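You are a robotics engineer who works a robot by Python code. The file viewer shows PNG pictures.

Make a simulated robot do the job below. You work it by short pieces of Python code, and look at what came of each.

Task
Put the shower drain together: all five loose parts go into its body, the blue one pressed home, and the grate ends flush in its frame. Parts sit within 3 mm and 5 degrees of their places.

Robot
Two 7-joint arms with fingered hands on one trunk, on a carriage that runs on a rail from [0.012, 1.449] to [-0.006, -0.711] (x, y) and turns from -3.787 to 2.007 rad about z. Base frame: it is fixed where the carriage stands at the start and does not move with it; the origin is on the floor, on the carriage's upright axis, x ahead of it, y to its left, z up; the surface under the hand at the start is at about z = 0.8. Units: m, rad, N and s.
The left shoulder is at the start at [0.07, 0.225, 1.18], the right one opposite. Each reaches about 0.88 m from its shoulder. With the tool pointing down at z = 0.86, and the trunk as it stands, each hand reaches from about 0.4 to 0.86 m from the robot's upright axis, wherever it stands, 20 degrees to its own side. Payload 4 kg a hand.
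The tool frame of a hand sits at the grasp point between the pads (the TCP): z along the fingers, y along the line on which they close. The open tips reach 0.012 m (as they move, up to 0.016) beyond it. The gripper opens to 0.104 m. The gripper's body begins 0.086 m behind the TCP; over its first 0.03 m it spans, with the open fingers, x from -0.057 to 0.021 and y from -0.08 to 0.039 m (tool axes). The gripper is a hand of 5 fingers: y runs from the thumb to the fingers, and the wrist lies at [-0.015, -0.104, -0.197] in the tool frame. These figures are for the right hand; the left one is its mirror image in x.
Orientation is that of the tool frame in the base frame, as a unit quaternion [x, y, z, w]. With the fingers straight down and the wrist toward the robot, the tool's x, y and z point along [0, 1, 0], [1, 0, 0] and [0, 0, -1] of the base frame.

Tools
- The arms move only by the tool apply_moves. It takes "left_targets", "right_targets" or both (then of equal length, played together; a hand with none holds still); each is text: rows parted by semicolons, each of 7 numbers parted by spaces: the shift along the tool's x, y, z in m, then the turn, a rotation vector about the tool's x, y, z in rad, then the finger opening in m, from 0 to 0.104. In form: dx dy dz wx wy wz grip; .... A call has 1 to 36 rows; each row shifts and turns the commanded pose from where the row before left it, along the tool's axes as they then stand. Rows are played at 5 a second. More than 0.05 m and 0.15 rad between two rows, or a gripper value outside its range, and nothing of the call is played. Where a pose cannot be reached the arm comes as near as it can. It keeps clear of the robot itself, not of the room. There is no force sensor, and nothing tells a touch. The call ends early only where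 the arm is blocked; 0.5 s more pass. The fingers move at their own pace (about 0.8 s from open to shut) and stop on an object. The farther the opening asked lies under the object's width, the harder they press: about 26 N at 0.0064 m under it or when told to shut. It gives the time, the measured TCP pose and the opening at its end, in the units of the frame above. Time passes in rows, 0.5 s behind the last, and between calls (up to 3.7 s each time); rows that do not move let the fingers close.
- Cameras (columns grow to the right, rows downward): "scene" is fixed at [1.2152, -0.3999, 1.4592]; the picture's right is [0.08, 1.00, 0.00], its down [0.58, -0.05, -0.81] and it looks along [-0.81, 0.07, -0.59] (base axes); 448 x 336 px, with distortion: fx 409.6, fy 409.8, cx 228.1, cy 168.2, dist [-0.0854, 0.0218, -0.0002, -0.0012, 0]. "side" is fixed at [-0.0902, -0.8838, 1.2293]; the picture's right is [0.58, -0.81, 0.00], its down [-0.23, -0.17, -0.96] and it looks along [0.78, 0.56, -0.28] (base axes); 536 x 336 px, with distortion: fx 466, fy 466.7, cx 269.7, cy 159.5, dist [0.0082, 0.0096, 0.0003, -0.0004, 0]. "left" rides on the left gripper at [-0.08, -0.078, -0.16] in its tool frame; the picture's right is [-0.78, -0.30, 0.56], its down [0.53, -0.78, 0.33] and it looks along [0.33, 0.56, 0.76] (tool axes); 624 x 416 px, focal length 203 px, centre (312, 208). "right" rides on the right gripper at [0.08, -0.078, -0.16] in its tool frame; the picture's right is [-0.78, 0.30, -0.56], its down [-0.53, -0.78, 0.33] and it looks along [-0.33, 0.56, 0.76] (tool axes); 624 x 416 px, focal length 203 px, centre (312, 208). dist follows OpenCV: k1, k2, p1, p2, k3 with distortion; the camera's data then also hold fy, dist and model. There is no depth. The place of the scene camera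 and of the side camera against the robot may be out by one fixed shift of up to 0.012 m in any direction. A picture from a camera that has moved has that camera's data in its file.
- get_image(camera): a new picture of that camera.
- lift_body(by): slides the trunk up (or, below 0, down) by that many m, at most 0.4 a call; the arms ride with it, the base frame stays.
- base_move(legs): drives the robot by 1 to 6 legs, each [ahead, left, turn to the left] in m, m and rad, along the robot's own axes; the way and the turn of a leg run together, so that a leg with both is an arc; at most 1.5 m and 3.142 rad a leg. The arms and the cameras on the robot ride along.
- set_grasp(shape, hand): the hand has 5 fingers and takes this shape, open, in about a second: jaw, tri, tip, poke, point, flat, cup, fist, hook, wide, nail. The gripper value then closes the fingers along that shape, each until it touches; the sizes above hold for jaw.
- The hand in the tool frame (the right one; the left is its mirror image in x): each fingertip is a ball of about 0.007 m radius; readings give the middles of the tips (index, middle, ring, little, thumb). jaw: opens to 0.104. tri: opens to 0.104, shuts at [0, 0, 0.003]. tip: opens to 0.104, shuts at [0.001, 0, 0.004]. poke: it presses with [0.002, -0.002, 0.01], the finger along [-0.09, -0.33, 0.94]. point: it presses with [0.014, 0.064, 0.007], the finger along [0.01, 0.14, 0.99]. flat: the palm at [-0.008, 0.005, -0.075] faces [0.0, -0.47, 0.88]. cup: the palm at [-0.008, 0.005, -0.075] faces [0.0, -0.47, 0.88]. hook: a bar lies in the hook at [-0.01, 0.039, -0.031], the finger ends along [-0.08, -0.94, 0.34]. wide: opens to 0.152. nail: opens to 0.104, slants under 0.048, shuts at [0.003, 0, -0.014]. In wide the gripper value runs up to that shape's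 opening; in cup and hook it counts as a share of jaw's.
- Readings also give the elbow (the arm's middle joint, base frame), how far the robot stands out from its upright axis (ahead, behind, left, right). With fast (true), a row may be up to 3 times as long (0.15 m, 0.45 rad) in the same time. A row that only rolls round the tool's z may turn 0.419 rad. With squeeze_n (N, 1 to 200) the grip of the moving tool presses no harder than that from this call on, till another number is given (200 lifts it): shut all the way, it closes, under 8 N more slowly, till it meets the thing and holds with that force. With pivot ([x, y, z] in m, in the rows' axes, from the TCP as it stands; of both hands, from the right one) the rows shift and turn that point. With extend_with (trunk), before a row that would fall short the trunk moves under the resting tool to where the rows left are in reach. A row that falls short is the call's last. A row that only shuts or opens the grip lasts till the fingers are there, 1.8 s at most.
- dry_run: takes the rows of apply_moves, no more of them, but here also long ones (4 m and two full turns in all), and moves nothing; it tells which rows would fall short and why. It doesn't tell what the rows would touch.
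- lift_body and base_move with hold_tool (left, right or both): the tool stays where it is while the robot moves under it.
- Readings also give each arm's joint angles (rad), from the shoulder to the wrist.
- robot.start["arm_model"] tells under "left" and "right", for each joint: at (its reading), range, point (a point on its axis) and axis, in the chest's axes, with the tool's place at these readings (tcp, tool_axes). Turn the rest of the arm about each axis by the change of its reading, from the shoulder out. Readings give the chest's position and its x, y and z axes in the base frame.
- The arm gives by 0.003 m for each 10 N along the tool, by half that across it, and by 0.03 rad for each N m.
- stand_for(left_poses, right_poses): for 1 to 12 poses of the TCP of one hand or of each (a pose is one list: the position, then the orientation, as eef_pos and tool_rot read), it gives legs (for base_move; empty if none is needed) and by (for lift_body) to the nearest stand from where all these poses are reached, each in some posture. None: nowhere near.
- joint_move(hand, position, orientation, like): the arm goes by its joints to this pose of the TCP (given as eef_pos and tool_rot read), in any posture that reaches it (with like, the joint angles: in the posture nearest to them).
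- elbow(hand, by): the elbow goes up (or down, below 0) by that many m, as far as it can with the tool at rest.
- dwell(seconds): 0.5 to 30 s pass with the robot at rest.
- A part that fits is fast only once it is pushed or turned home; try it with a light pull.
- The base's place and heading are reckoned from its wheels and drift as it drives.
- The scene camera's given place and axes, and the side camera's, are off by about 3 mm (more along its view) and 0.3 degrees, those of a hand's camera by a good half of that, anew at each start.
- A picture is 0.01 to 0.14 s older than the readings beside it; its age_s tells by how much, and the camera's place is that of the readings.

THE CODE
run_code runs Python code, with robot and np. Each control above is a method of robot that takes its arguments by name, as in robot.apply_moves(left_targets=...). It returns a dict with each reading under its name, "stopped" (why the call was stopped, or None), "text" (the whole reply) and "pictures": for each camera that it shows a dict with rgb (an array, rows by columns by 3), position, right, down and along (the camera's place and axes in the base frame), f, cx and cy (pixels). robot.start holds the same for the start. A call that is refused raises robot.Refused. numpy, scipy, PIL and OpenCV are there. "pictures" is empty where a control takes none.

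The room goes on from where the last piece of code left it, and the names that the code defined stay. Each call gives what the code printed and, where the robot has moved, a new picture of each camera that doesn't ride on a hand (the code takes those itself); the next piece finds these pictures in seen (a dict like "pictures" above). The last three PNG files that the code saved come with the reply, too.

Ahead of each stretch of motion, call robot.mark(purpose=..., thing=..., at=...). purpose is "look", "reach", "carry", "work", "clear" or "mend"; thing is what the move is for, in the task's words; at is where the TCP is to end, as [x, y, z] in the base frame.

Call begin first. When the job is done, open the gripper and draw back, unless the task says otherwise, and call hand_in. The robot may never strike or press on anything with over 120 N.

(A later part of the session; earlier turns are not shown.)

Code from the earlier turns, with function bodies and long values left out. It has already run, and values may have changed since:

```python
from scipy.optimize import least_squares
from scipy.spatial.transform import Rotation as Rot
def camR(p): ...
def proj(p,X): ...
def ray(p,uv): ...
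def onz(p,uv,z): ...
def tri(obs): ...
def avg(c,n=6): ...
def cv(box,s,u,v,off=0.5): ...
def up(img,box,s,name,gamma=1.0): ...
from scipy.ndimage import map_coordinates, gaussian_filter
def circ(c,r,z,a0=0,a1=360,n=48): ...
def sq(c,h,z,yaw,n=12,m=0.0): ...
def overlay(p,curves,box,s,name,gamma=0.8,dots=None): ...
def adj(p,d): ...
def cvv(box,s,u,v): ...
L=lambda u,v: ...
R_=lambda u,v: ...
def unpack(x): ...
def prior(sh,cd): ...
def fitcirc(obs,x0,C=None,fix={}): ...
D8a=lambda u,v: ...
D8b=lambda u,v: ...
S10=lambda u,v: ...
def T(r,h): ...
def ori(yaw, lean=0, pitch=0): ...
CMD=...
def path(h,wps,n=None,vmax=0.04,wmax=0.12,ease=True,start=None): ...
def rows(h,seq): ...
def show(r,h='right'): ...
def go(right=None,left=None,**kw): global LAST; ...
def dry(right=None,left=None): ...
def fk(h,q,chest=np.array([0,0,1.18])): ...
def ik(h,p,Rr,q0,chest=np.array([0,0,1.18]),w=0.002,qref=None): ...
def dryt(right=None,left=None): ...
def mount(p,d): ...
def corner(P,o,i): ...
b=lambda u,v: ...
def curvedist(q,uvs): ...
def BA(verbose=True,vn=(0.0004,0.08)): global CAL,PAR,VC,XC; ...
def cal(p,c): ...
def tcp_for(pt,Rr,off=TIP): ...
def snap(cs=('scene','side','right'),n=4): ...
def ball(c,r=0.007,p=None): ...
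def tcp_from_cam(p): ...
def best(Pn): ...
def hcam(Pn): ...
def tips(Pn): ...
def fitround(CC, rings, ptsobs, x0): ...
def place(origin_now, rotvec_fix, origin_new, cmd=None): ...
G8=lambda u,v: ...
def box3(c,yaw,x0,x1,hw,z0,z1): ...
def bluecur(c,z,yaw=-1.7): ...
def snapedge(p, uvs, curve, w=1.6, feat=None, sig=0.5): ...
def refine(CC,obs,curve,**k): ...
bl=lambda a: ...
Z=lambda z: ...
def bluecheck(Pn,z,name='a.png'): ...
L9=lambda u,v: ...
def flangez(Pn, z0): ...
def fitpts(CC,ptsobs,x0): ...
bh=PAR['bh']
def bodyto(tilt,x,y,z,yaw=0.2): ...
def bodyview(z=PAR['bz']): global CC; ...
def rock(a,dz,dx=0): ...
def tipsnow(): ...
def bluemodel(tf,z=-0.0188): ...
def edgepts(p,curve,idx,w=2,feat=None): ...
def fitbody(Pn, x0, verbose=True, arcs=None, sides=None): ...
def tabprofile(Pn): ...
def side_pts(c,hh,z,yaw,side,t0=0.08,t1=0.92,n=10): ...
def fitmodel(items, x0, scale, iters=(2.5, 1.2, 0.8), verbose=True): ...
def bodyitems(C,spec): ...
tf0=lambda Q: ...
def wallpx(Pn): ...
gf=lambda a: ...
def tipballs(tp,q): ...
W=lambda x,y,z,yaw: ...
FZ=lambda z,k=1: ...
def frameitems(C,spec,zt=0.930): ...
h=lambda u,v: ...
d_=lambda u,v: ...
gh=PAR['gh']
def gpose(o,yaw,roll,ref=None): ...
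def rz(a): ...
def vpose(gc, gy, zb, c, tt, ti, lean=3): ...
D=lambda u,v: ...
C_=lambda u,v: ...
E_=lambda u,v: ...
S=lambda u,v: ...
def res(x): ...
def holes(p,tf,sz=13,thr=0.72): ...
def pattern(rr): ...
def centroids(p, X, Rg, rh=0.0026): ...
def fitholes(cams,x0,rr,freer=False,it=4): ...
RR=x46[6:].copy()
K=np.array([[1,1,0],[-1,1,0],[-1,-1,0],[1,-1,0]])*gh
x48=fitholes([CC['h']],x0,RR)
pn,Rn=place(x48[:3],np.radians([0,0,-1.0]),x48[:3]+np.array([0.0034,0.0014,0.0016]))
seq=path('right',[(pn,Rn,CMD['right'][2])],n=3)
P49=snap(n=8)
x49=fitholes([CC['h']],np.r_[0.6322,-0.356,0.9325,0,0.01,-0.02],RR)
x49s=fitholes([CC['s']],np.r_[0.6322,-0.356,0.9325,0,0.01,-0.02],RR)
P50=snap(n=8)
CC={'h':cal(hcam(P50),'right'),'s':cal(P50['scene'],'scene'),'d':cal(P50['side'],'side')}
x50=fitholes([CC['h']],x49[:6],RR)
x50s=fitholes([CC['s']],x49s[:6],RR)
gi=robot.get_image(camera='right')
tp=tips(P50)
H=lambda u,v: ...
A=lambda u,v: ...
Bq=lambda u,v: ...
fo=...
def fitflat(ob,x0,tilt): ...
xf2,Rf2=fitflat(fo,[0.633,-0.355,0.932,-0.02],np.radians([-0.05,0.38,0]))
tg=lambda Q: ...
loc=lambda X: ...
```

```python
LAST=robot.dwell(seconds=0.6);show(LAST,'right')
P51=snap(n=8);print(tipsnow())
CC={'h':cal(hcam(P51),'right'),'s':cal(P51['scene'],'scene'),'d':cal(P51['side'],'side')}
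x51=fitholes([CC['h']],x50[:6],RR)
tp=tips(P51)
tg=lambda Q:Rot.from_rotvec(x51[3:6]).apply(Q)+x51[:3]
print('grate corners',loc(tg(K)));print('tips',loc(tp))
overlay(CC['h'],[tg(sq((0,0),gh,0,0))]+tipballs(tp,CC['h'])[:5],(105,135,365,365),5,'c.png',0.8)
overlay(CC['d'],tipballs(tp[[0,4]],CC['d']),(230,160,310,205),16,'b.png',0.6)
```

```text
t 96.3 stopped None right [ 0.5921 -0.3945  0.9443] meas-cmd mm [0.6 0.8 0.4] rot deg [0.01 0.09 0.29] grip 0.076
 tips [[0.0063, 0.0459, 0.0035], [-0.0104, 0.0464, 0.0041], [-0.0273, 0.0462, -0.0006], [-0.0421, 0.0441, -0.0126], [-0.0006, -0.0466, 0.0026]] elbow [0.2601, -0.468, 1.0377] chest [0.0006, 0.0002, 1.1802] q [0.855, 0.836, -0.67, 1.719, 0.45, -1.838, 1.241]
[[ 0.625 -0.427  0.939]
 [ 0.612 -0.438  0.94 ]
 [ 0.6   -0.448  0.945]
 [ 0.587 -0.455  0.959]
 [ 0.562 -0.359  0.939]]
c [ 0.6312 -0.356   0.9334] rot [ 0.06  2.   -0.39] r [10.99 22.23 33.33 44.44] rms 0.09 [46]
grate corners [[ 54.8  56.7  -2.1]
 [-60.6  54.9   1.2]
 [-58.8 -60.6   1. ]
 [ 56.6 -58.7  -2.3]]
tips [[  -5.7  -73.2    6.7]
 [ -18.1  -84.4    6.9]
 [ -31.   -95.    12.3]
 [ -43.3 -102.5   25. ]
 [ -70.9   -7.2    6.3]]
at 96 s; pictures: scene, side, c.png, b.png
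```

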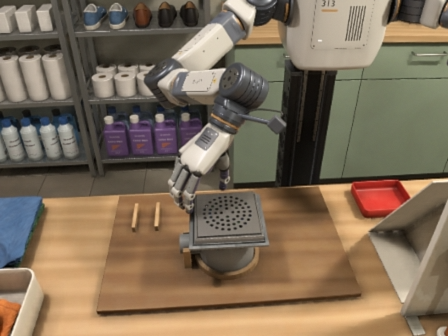

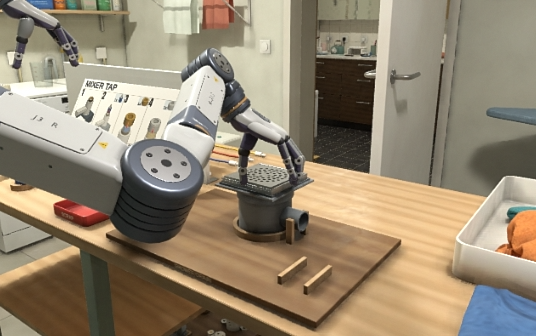

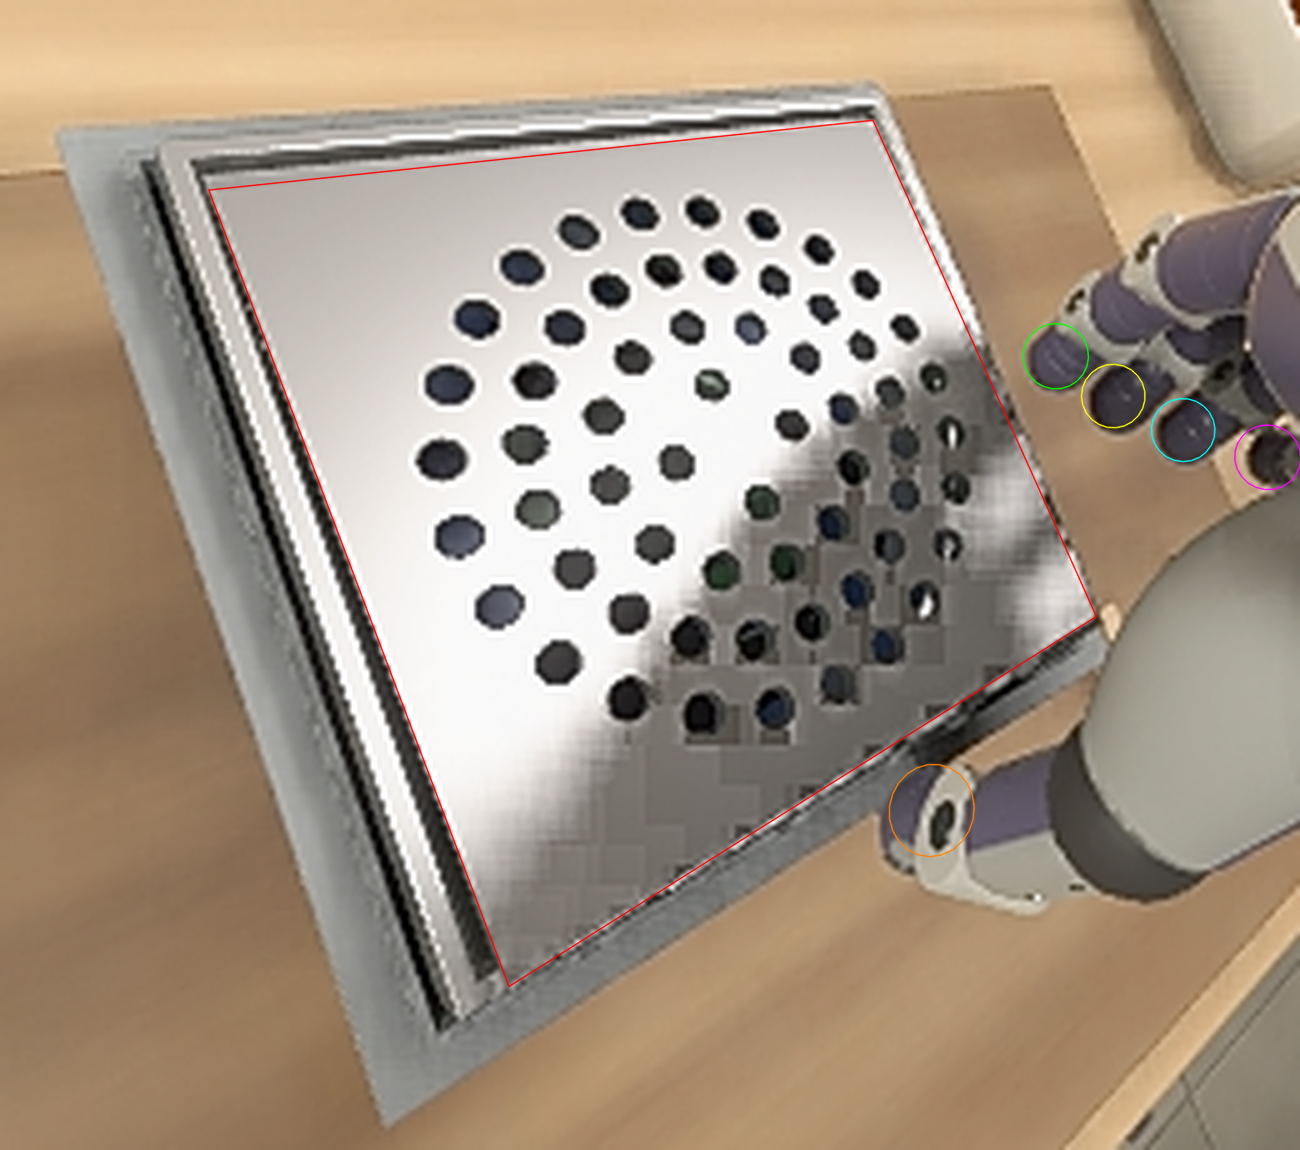

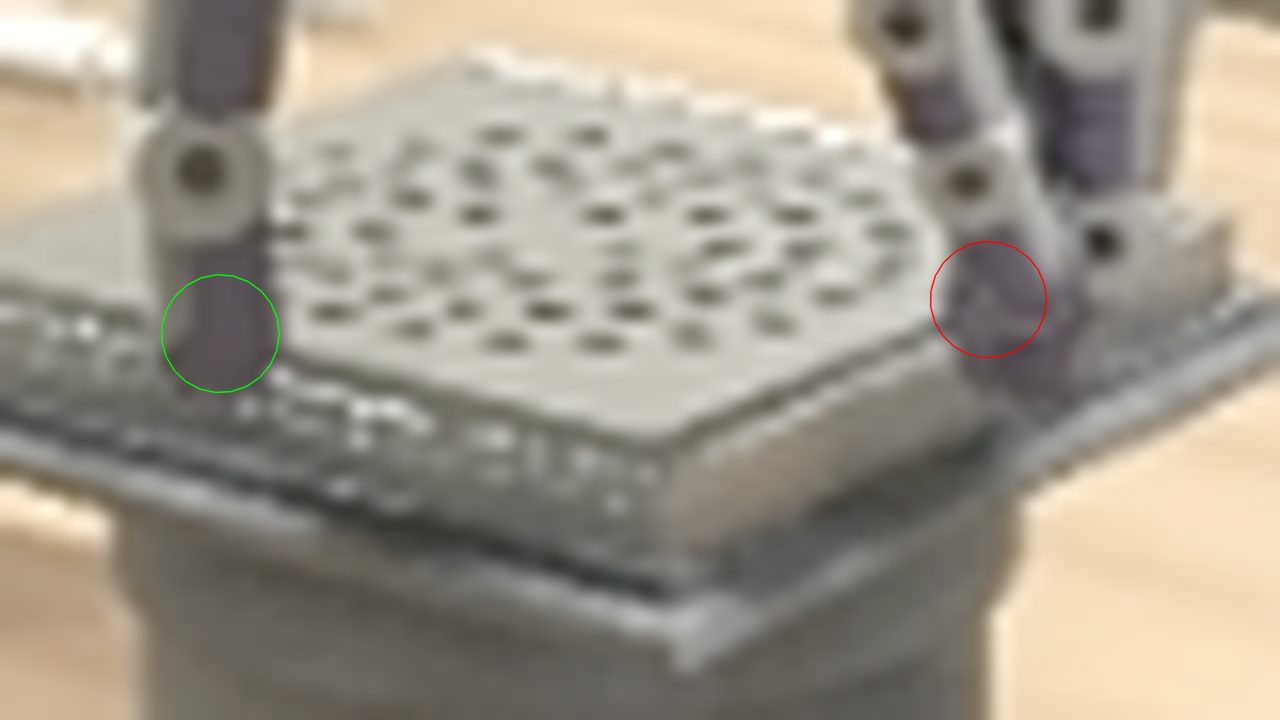

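```python
p0,Rc,g=CMD['right']
d=lambda a,b,c:p0+np.r_[rz(xf2[3])@np.array([a,b]),c]/1000
seq=[(d(2.5,0.2,-0.3),Rc,g),(d(5.5,0.7,-0.4),Rc,g),(d(7.8,1.8,-0.4),Rc,g),(d(9.4,2.8,-0.4),Rc,g),(d(10.3,3.3,-0.4),Rc,g)]
robot.mark(purpose='work',thing='grate',at=[float(v) for v in seq[-1][0]])
r=go(right=seq,squeeze_n=5)
P52=snap(n=8);print(tipsnow())
CC={'h':cal(hcam(P52),'right'),'s':cal(P52['scene'],'scene'),'d':cal(P52['side'],'side')}
x52=fitholes([CC['h']],np.r_[0.633,-0.3548,0.9325,0,0.015,-0.015],RR)
x52s=fitholes([CC['s']],np.r_[0.633,-0.3548,0.9325,0,0.015,-0.015],RR)
print(loc(tips(P52)))
up(P52['scene']['rgb'],(175,175,280,260),12,'a.png',0.8)
up(P52['side']['rgb'],(210,155,320,210),12,'b.png',0.7)
up(P52['right']['rgb'],(105,145,345,375),6,'c.png',0.9)
```

```text
t 97.7 stopped None right [ 0.6004 -0.3924  0.9442] meas-cmd mm [-1.4 -0.2  0.7] rot deg [0.01 0.09 0.29] grip 0.0763
 tips [[0.0063, 0.0459, 0.0035], [-0.0104, 0.0464, 0.0041], [-0.0273, 0.0462, -0.0006], [-0.0421, 0.0441, -0.0126], [-0.0008, -0.047, 0.0036]] elbow [0.2672, -0.4635, 1.0333] chest [0.0003, 0.0001, 1.1802] q [0.878, 0.81, -0.681, 1.681, 0.438, -1.831, 1.229]
[[ 0.636 -0.424  0.939]
 [ 0.622 -0.435  0.94 ]
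 [ 0.61  -0.445  0.945]
 [ 0.598 -0.452  0.958]
 [ 0.572 -0.356  0.939]]
c [ 0.633  -0.3548  0.9325] rot [ 0.    0.86 -0.86] r [10.99 22.23 33.33 44.44] rms 0.0 [0]
c [ 0.633  -0.3548  0.9325] rot [ 0.    0.86 -0.86] r [10.99 22.23 33.33 44.44] rms 0.0 [0]
[[  3.5 -69.7   6.8]
 [ -8.9 -80.9   6.9]
 [-21.7 -91.5  12.4]
 [-34.  -99.   25.1]
 [-62.2  -3.7   5.5]]
at 98 s; pictures: scene, side, a.png, b.png, c.png
```

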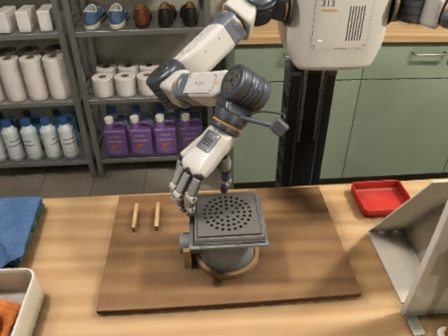

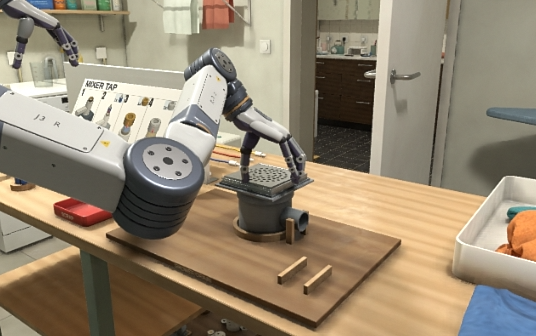

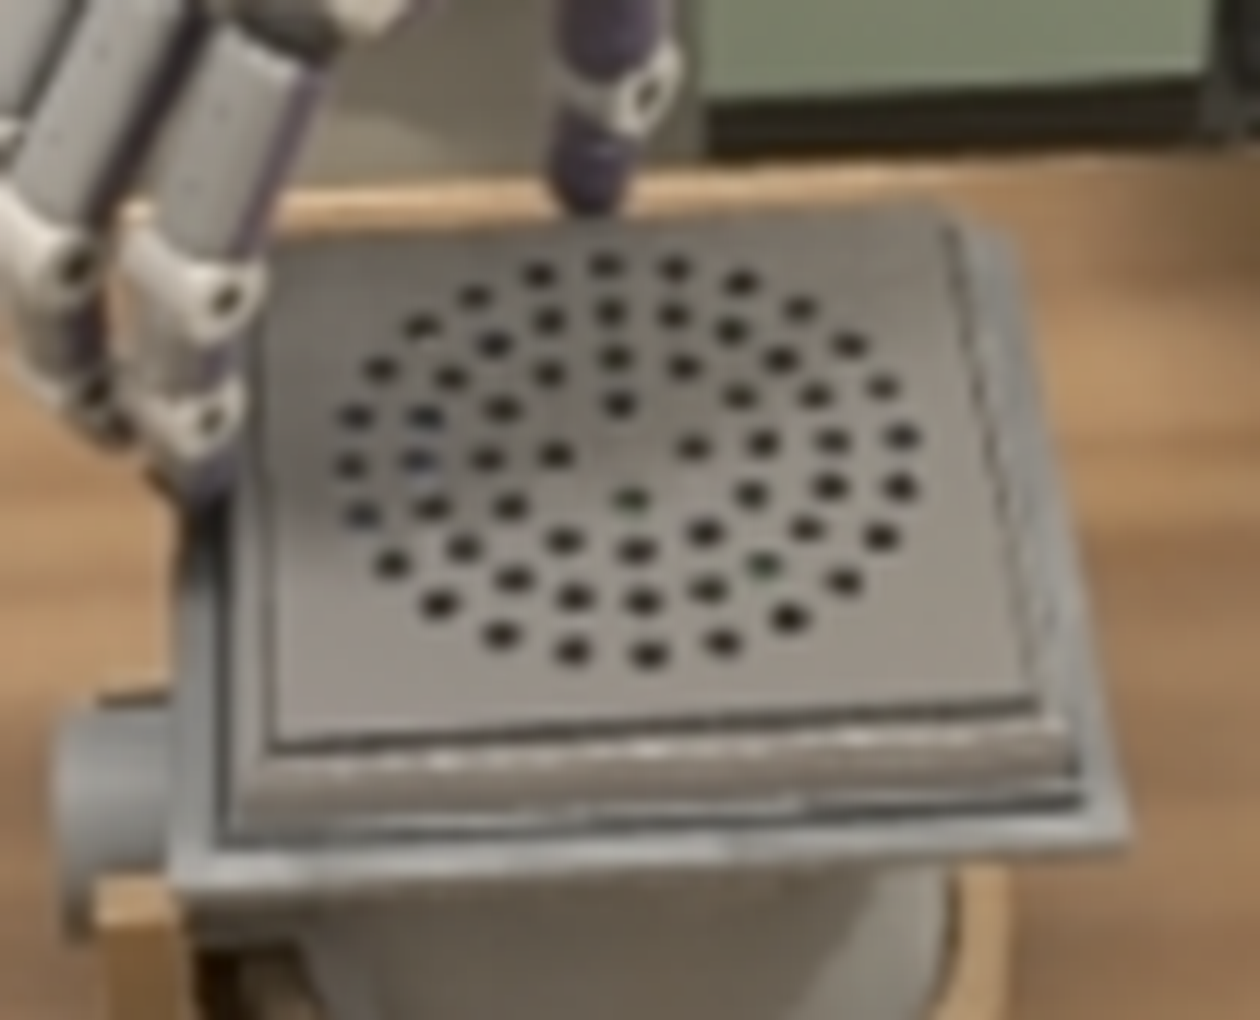

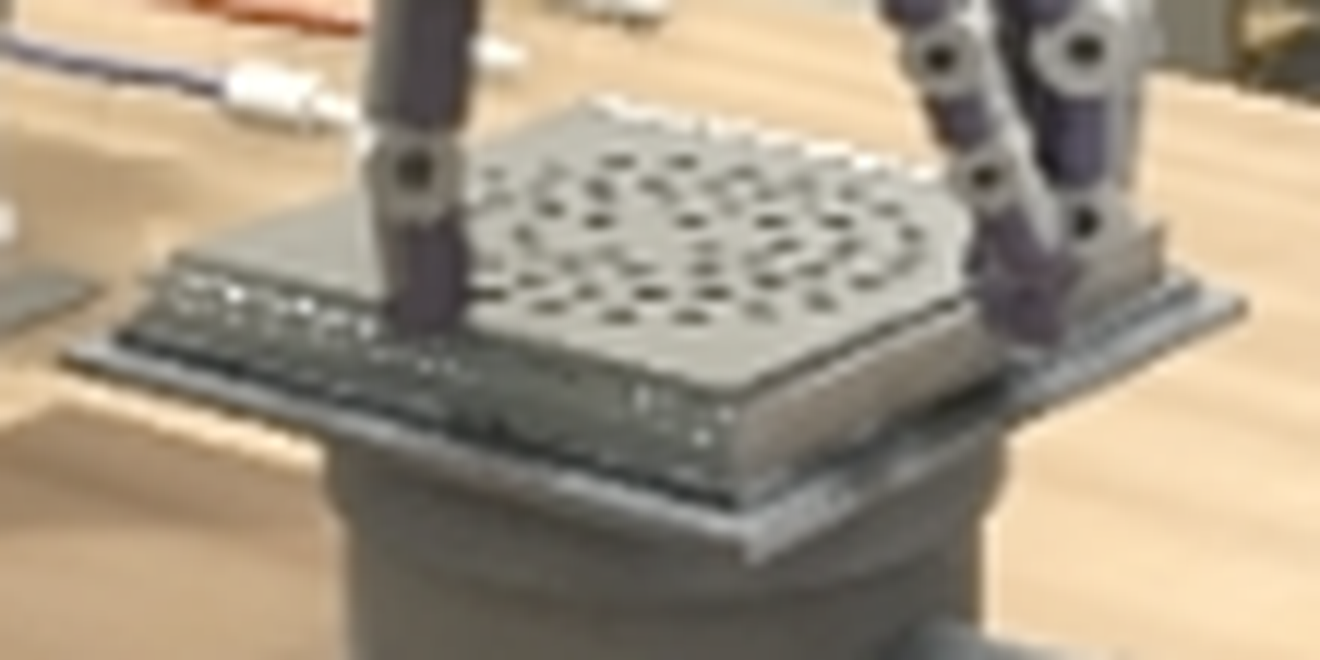

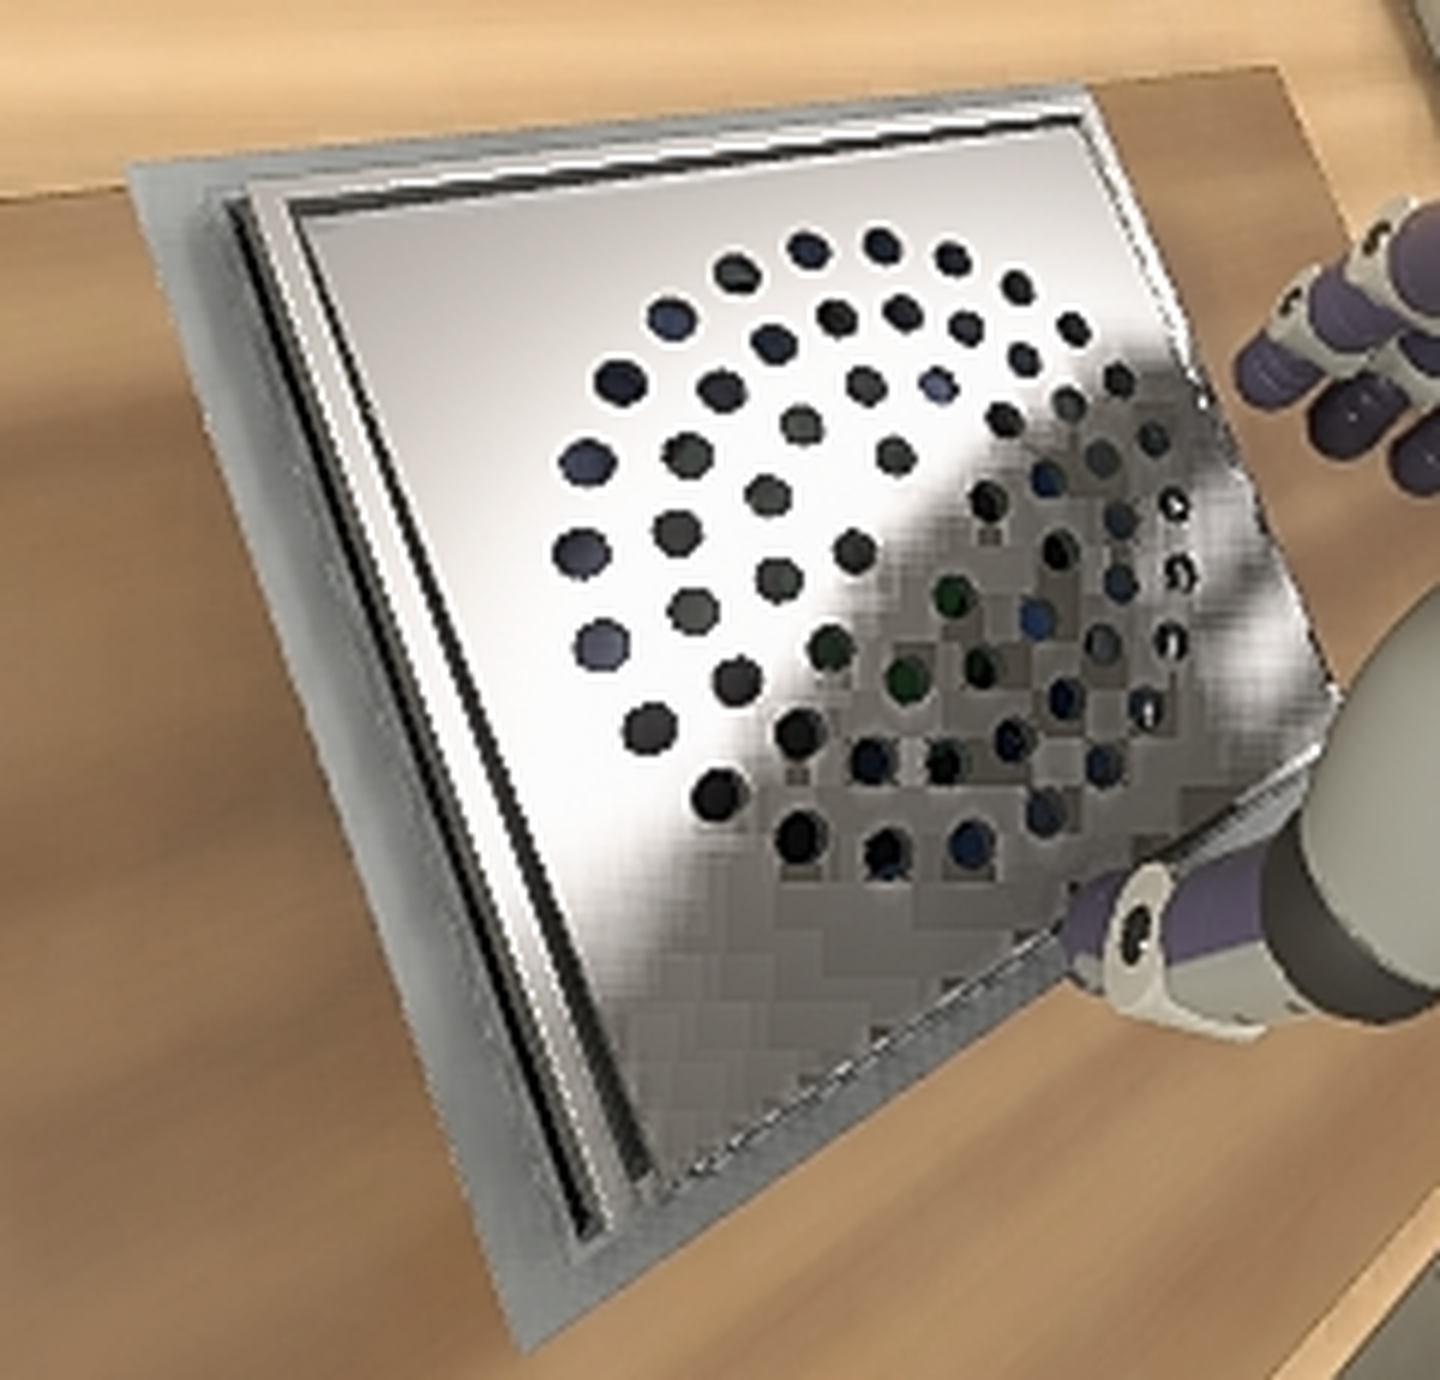

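```python
x52=fitholes([CC['h']],x51[:6],RR);x52s=fitholes([CC['s']],x50s[:6],RR)
p0,Rc,g=CMD['right']
d=lambda a,b,c:p0+np.r_[rz(xf2[3])@np.array([a,b]),c]/1000
seq=[(d(1.1,0.7,-0.4),Rc,g),(d(2.3,1.4,-0.6),Rc,g),(d(3.2,2.0,-0.6),Rc,g)]
robot.mark(purpose='work',thing='grate',at=[float(v) for v in seq[-1][0]])
r=go(right=seq)
P53=snap(n=8);print(tipsnow())
CC={'h':cal(hcam(P53),'right'),'s':cal(P53['scene'],'scene'),'d':cal(P53['side'],'side')}
def fith(cam,x0):
    bst=None
    for dx in np.arange(-0.004,0.0061,0.001):
        for dy in np.arange(-0.003,0.0041,0.001):
            X=Rot.from_rotvec(x0[3:6]).apply(pattern(RR))+x0[:3]+[dx,dy,0];uv=proj(cam,X)-0.5
            v=map_coordinates(cam['rgb'].astype(float).mean(2),[uv[:,1],uv[:,0]],order=1).mean()
            if bst is None or v<bst[0]:bst=(v,dx,dy)
    return fitholes([cam],np.r_[x0[:3]+[bst[1],bst[2],0],x0[3:6]],RR)
x53=fith(CC['h'],x52);x53s=fith(CC['s'],x52s)
print(loc(tips(P53)))
up(P53['scene']['rgb'],(175,175,280,260),12,'a.png',0.8)
up(P53['side']['rgb'],(210,155,320,210),12,'b.png',0.7)
up(P53['right']['rgb'],(105,145,345,375),6,'c.png',0.9)
```

```text
c [ 0.6312 -0.3555  0.9331] rot [-0.09  1.88 -0.47] r [10.99 22.23 33.33 44.44] rms 0.14 [44]
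c [ 0.6285 -0.3568  0.9303] rot [ 0.01  2.08 -0.33] r [10.99 22.23 33.33 44.44] rms 0.08 [60]
t 98.7 stopped None right [ 0.6055 -0.3906  0.944 ] meas-cmd mm [ 0.4 -0.3  1.1] rot deg [0.23 0.16 0.14] grip 0.0779
 tips [[0.0063, 0.0459, 0.0035], [-0.0104, 0.0464, 0.0041], [-0.0273, 0.0462, -0.0006], [-0.0414, 0.0453, -0.0128], [-0.0005, -0.0468, 0.0027]] elbow [0.272, -0.4594, 1.0329] chest [0.0002, 0.0003, 1.1802] q [0.885, 0.798, -0.684, 1.663, 0.435, -1.827, 1.225]
[[ 0.639 -0.422  0.939]
 [ 0.626 -0.433  0.939]
 [ 0.613 -0.443  0.944]
 [ 0.602 -0.451  0.958]
 [ 0.576 -0.354  0.939]]
c [ 0.6336 -0.3552  0.931 ] rot [-0.13 -0.04 -1.24] r [10.99 22.23 33.33 44.44] rms 0.13 [42]
c [ 0.63   -0.3561  0.9278] rot [ 0.04  0.08 -1.1 ] r [10.99 22.23 33.33 44.44] rms 0.07 [60]
[[  7.4 -67.8   6.1]
 [ -5.  -79.1   6.3]
 [-17.8 -89.7  11.8]
 [-28.8 -97.6  24.6]
 [-57.9  -1.7   5.9]]
at 99 s; pictures: scene, side, a.png, b.png, c.png
```

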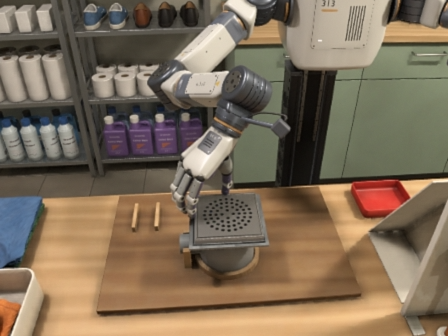

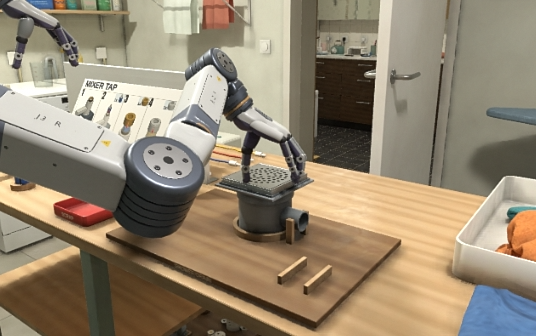

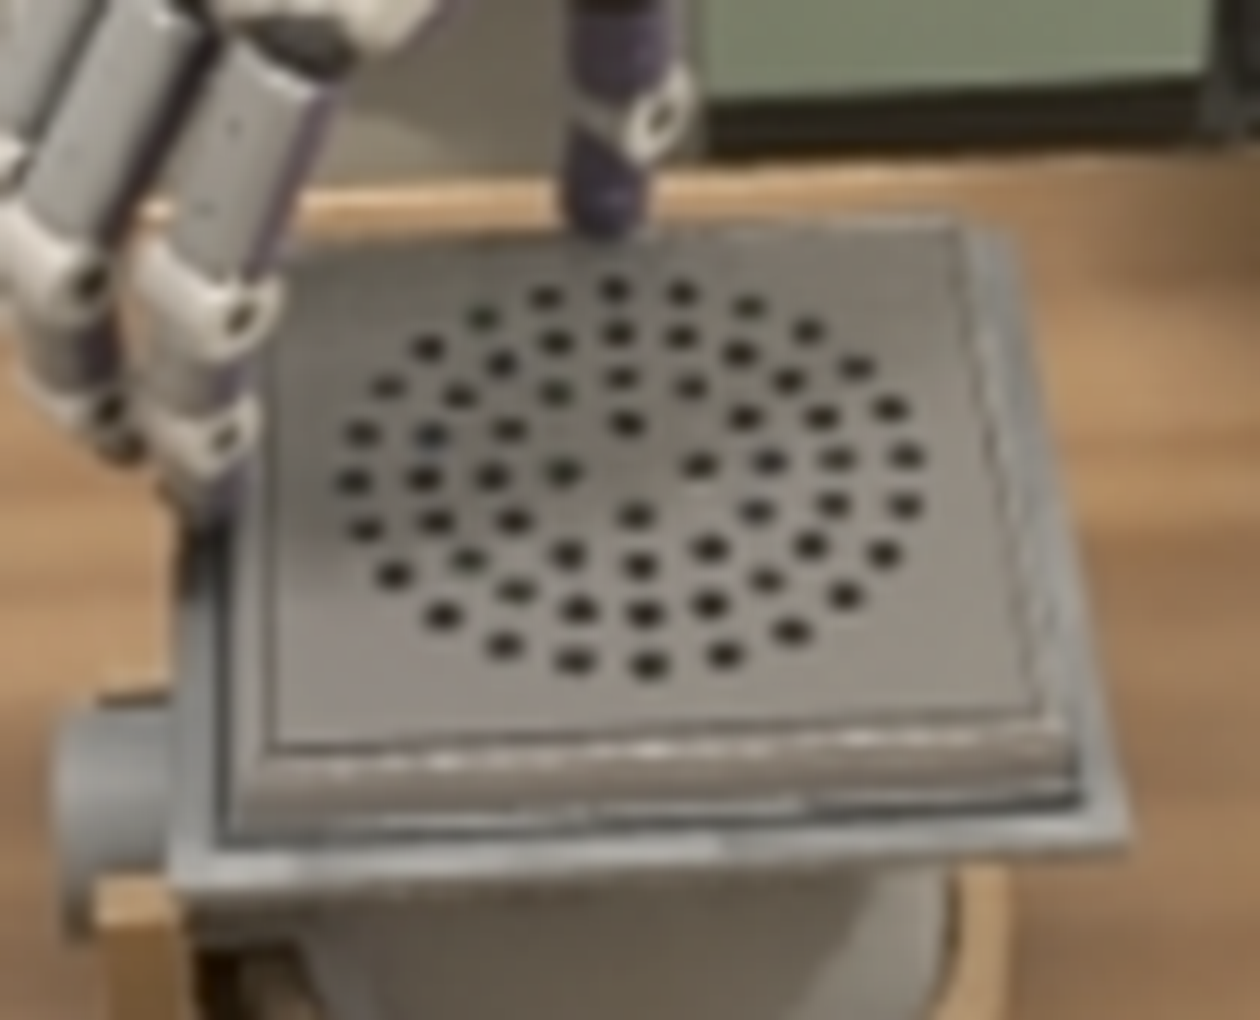

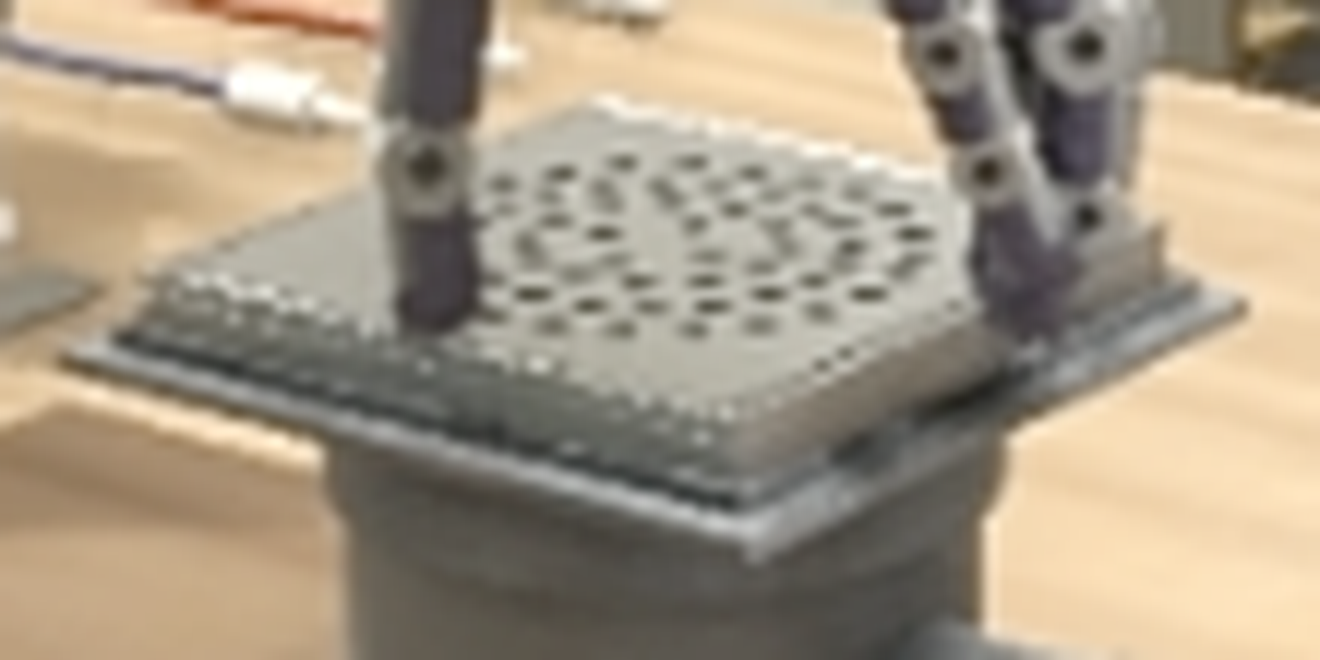

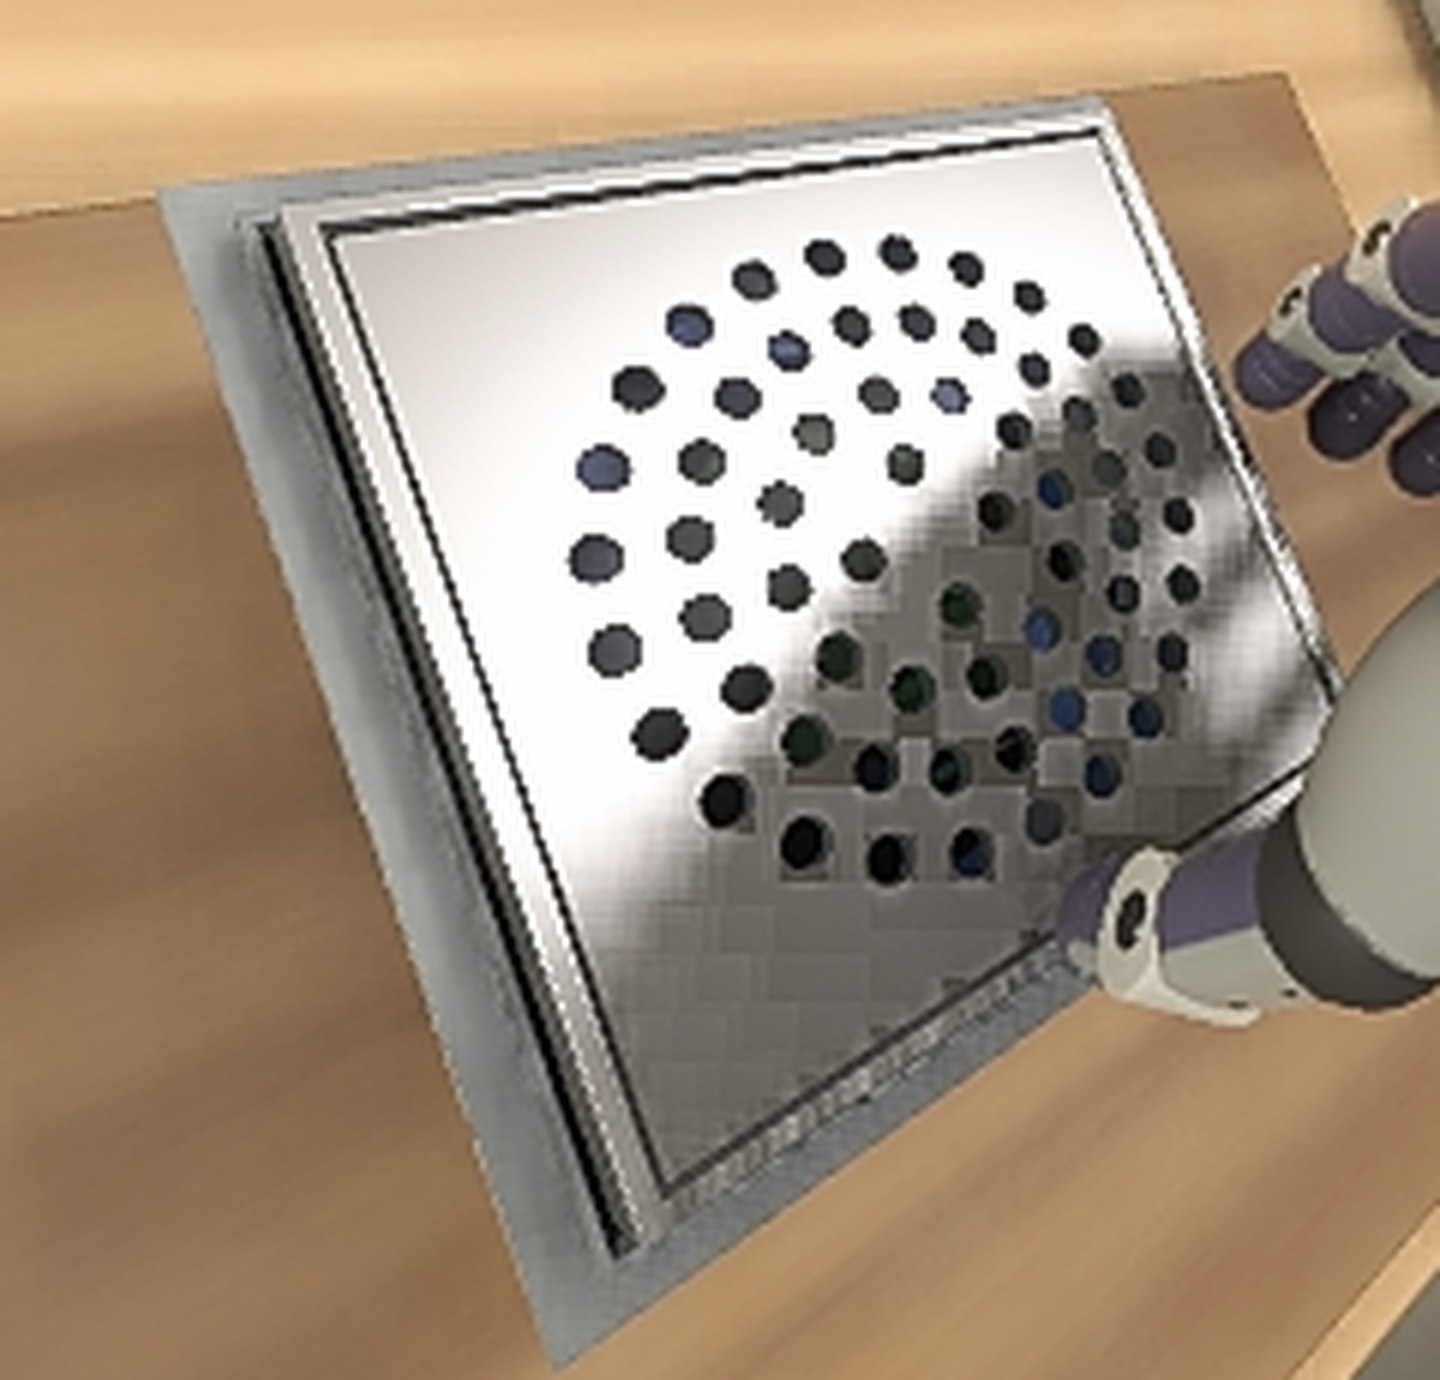

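```python
H=lambda u,v:('h',cvv((105,145),6,u,v));S=lambda u,v:('s',cvv((175,175),12,u,v));D=lambda u,v:('d',cvv((210,155),12,u,v))
print('body, hand cam');xb1,Rb1=fitflat([((bh,bh,0),[H(157,190)]),((-bh,bh,0),[H(556,1371)]),((bh,-bh,0),[H(1098,96)])],[0.633,-0.356,0.918,-0.02],np.zeros(3))
print('frame, hand cam');xf3,Rf3=fitflat([((0.062,0.062,0),[H(278,209)]),((-0.062,0.062,0),[H(641,1252)]),((0.062,-0.062,0),[H(1110,120)]),((0.059,0.059,0),[H(317,227)]),((-0.059,0.059,0),[H(664,1199)]),((0.059,-0.059,0),[H(1100,128)])],[0.633,-0.356,0.93,-0.02],np.zeros(3))
print('grate',x53[:3],np.degrees(x53[3:6]))
print('grate - body mm',((x53[:3]-xb1[:3])*1000).round(1),'frame - body mm',((xf3[:3]-xb1[:3])*1000).round(1))
# fixed cameras
for nm,pts,z in (('body',[S(1133,838),S(168,884)],0.918),('frame',[S(1066,727),S(243,772)],0.930)):
    w_=onz(CC['s'],np.array([p[1] for p in pts]),z);print(nm,'far edge middle',w_.mean(0),'half',np.linalg.norm(w_[0]-w_[1])/2)
B=sq(xb1[:2],bh,xb1[2],xb1[3]);F=sq(xb1[:2],0.062,xf3[2],xb1[3])
overlay(CC['h'],[B,F],(105,145,345,385),6,'c.png',0.9)
overlay(CC['s'],[B,F],(175,175,280,260),12,'a.png',0.8)
```

```text
body, hand cam
[ 0.6333 -0.3558  0.9187] -1.3824036247189107 0.11521381287183147
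frame, hand cam
[ 0.6335 -0.3553  0.9314] -1.2571700909738786 0.44694677525319243
grate [ 0.6336 -0.3552  0.931 ] [-0.1335 -0.044  -1.238 ]
grate - body mm [ 0.2  0.6 12.4] frame - body mm [ 0.2  0.4 12.8]
body far edge middle [ 0.706  -0.3593  0.918 ] half 0.07235990431407917
frame far edge middle [ 0.6946 -0.3578  0.93  ] half 0.06189483152547346
at 99 s; pictures: c.png, a.png
```

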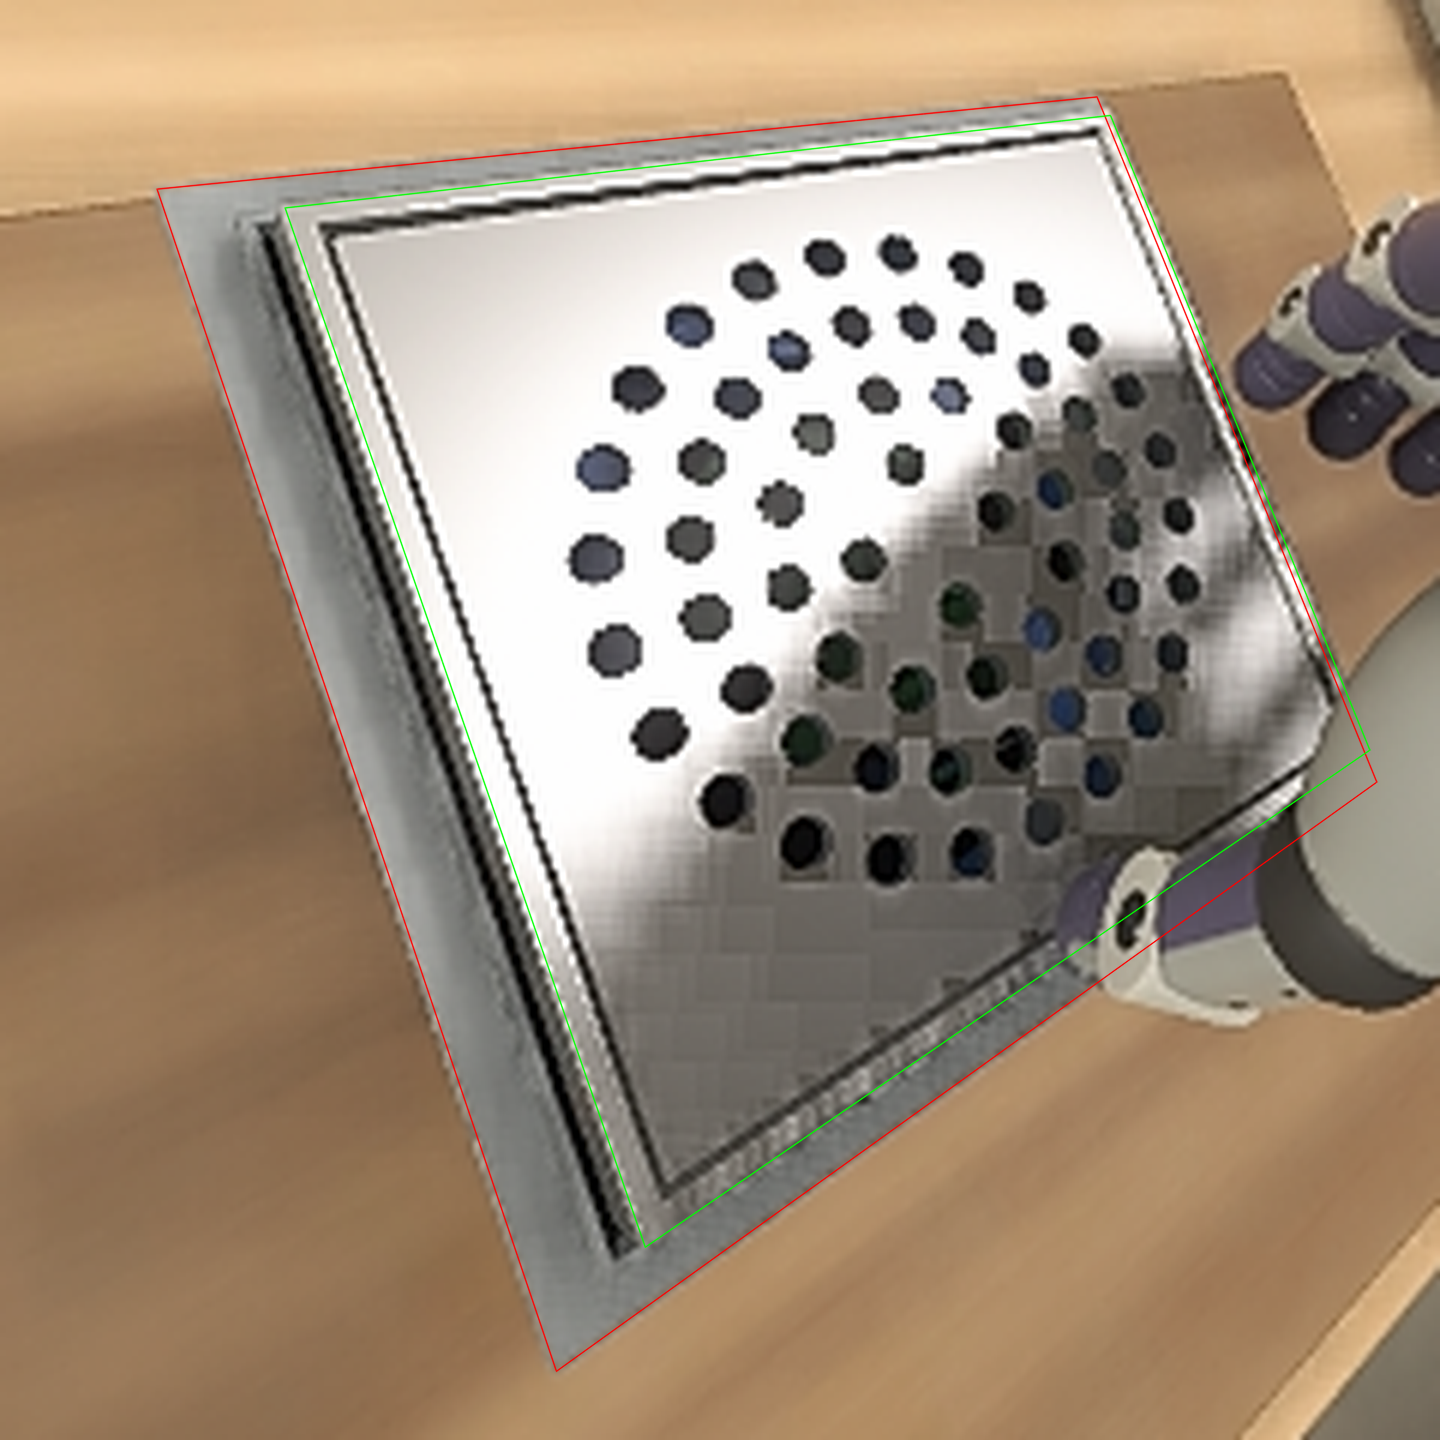

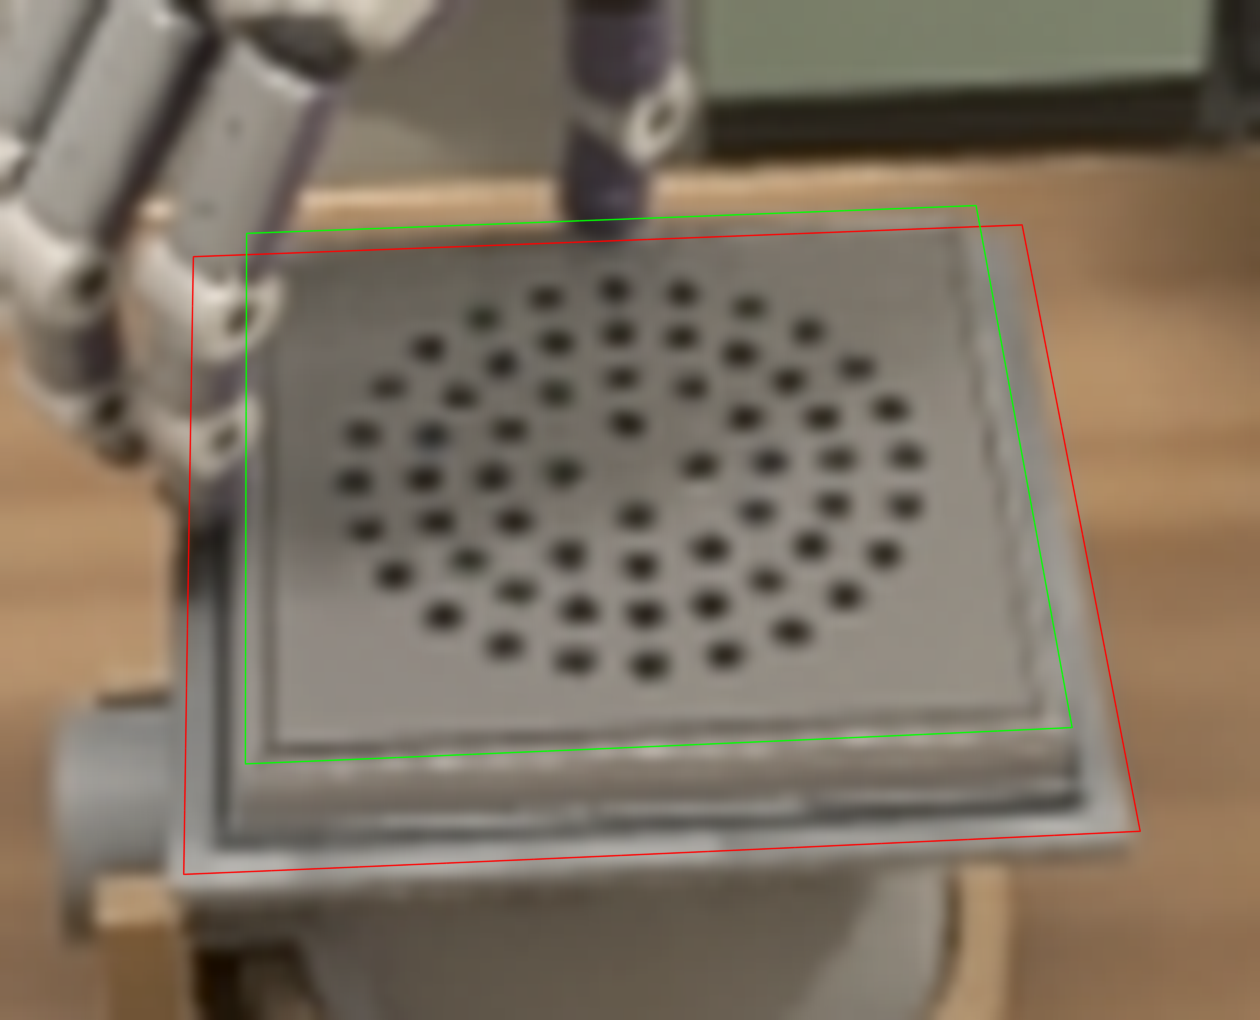

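```python
p0,Rc,g=CMD['right']
pe=np.array([0.54,-0.43,1.10])
seq=path('right',[(p0+[-0.002,-0.002,0.03],Rc,g),(pe,ori(-35,0),0.14)],vmax=0.03)
t=dryt(right=seq)['text'];print(t)
if 'every row is in reach' in t:
    robot.mark(purpose='clear',thing='grate',at=[float(v) for v in pe])
    r=go(right=seq)
    P54=snap(n=8)
    CC={'h':cal(hcam(P54),'right'),'s':cal(P54['scene'],'scene'),'d':cal(P54['side'],'side')}
    x54s=fith(CC['s'],x53s)
    up(P54['scene']['rgb'],(165,175,285,295),10,'a.png',0.8)
    up(P54['side']['rgb'],(205,155,325,255),11,'b.png',0.7)
    up(P54['right']['rgb'],(0,0,624,416),2,'c.png',0.9)
```

```text
every row is in reach
right fingertips at the last pose, as now bent (base frame): [[0.582, -0.451, 1.095], [0.572, -0.465, 1.095], [0.563, -0.478, 1.099], [0.553, -0.49, 1.112], [0.502, -0.403, 1.096]]
t 100.8 stopped None right [ 0.539  -0.4309  1.1006] meas-cmd mm [-1.  -0.9  0.6] rot deg [-0.15  0.05 -0.23] grip 0.14
 tips [[0.0072, 0.0767, -0.0093], [-0.0112, 0.0771, -0.0072], [-0.0275, 0.0764, -0.0127], [-0.044, 0.0725, -0.0319], [0.0003, -0.0778, -0.009]] elbow [0.2249, -0.519, 1.1129] chest [0.0004, 0.0, 1.1797] q [1.059, 1.087, -0.524, 1.874, 0.853, -1.89, 0.948]
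c [ 0.6303 -0.3561  0.928 ] rot [-0.01  0.13 -1.06] r [10.99 22.23 33.33 44.44] rms 0.05 [60]
at 101 s; pictures: scene, side, a.png, b.png, c.png
```

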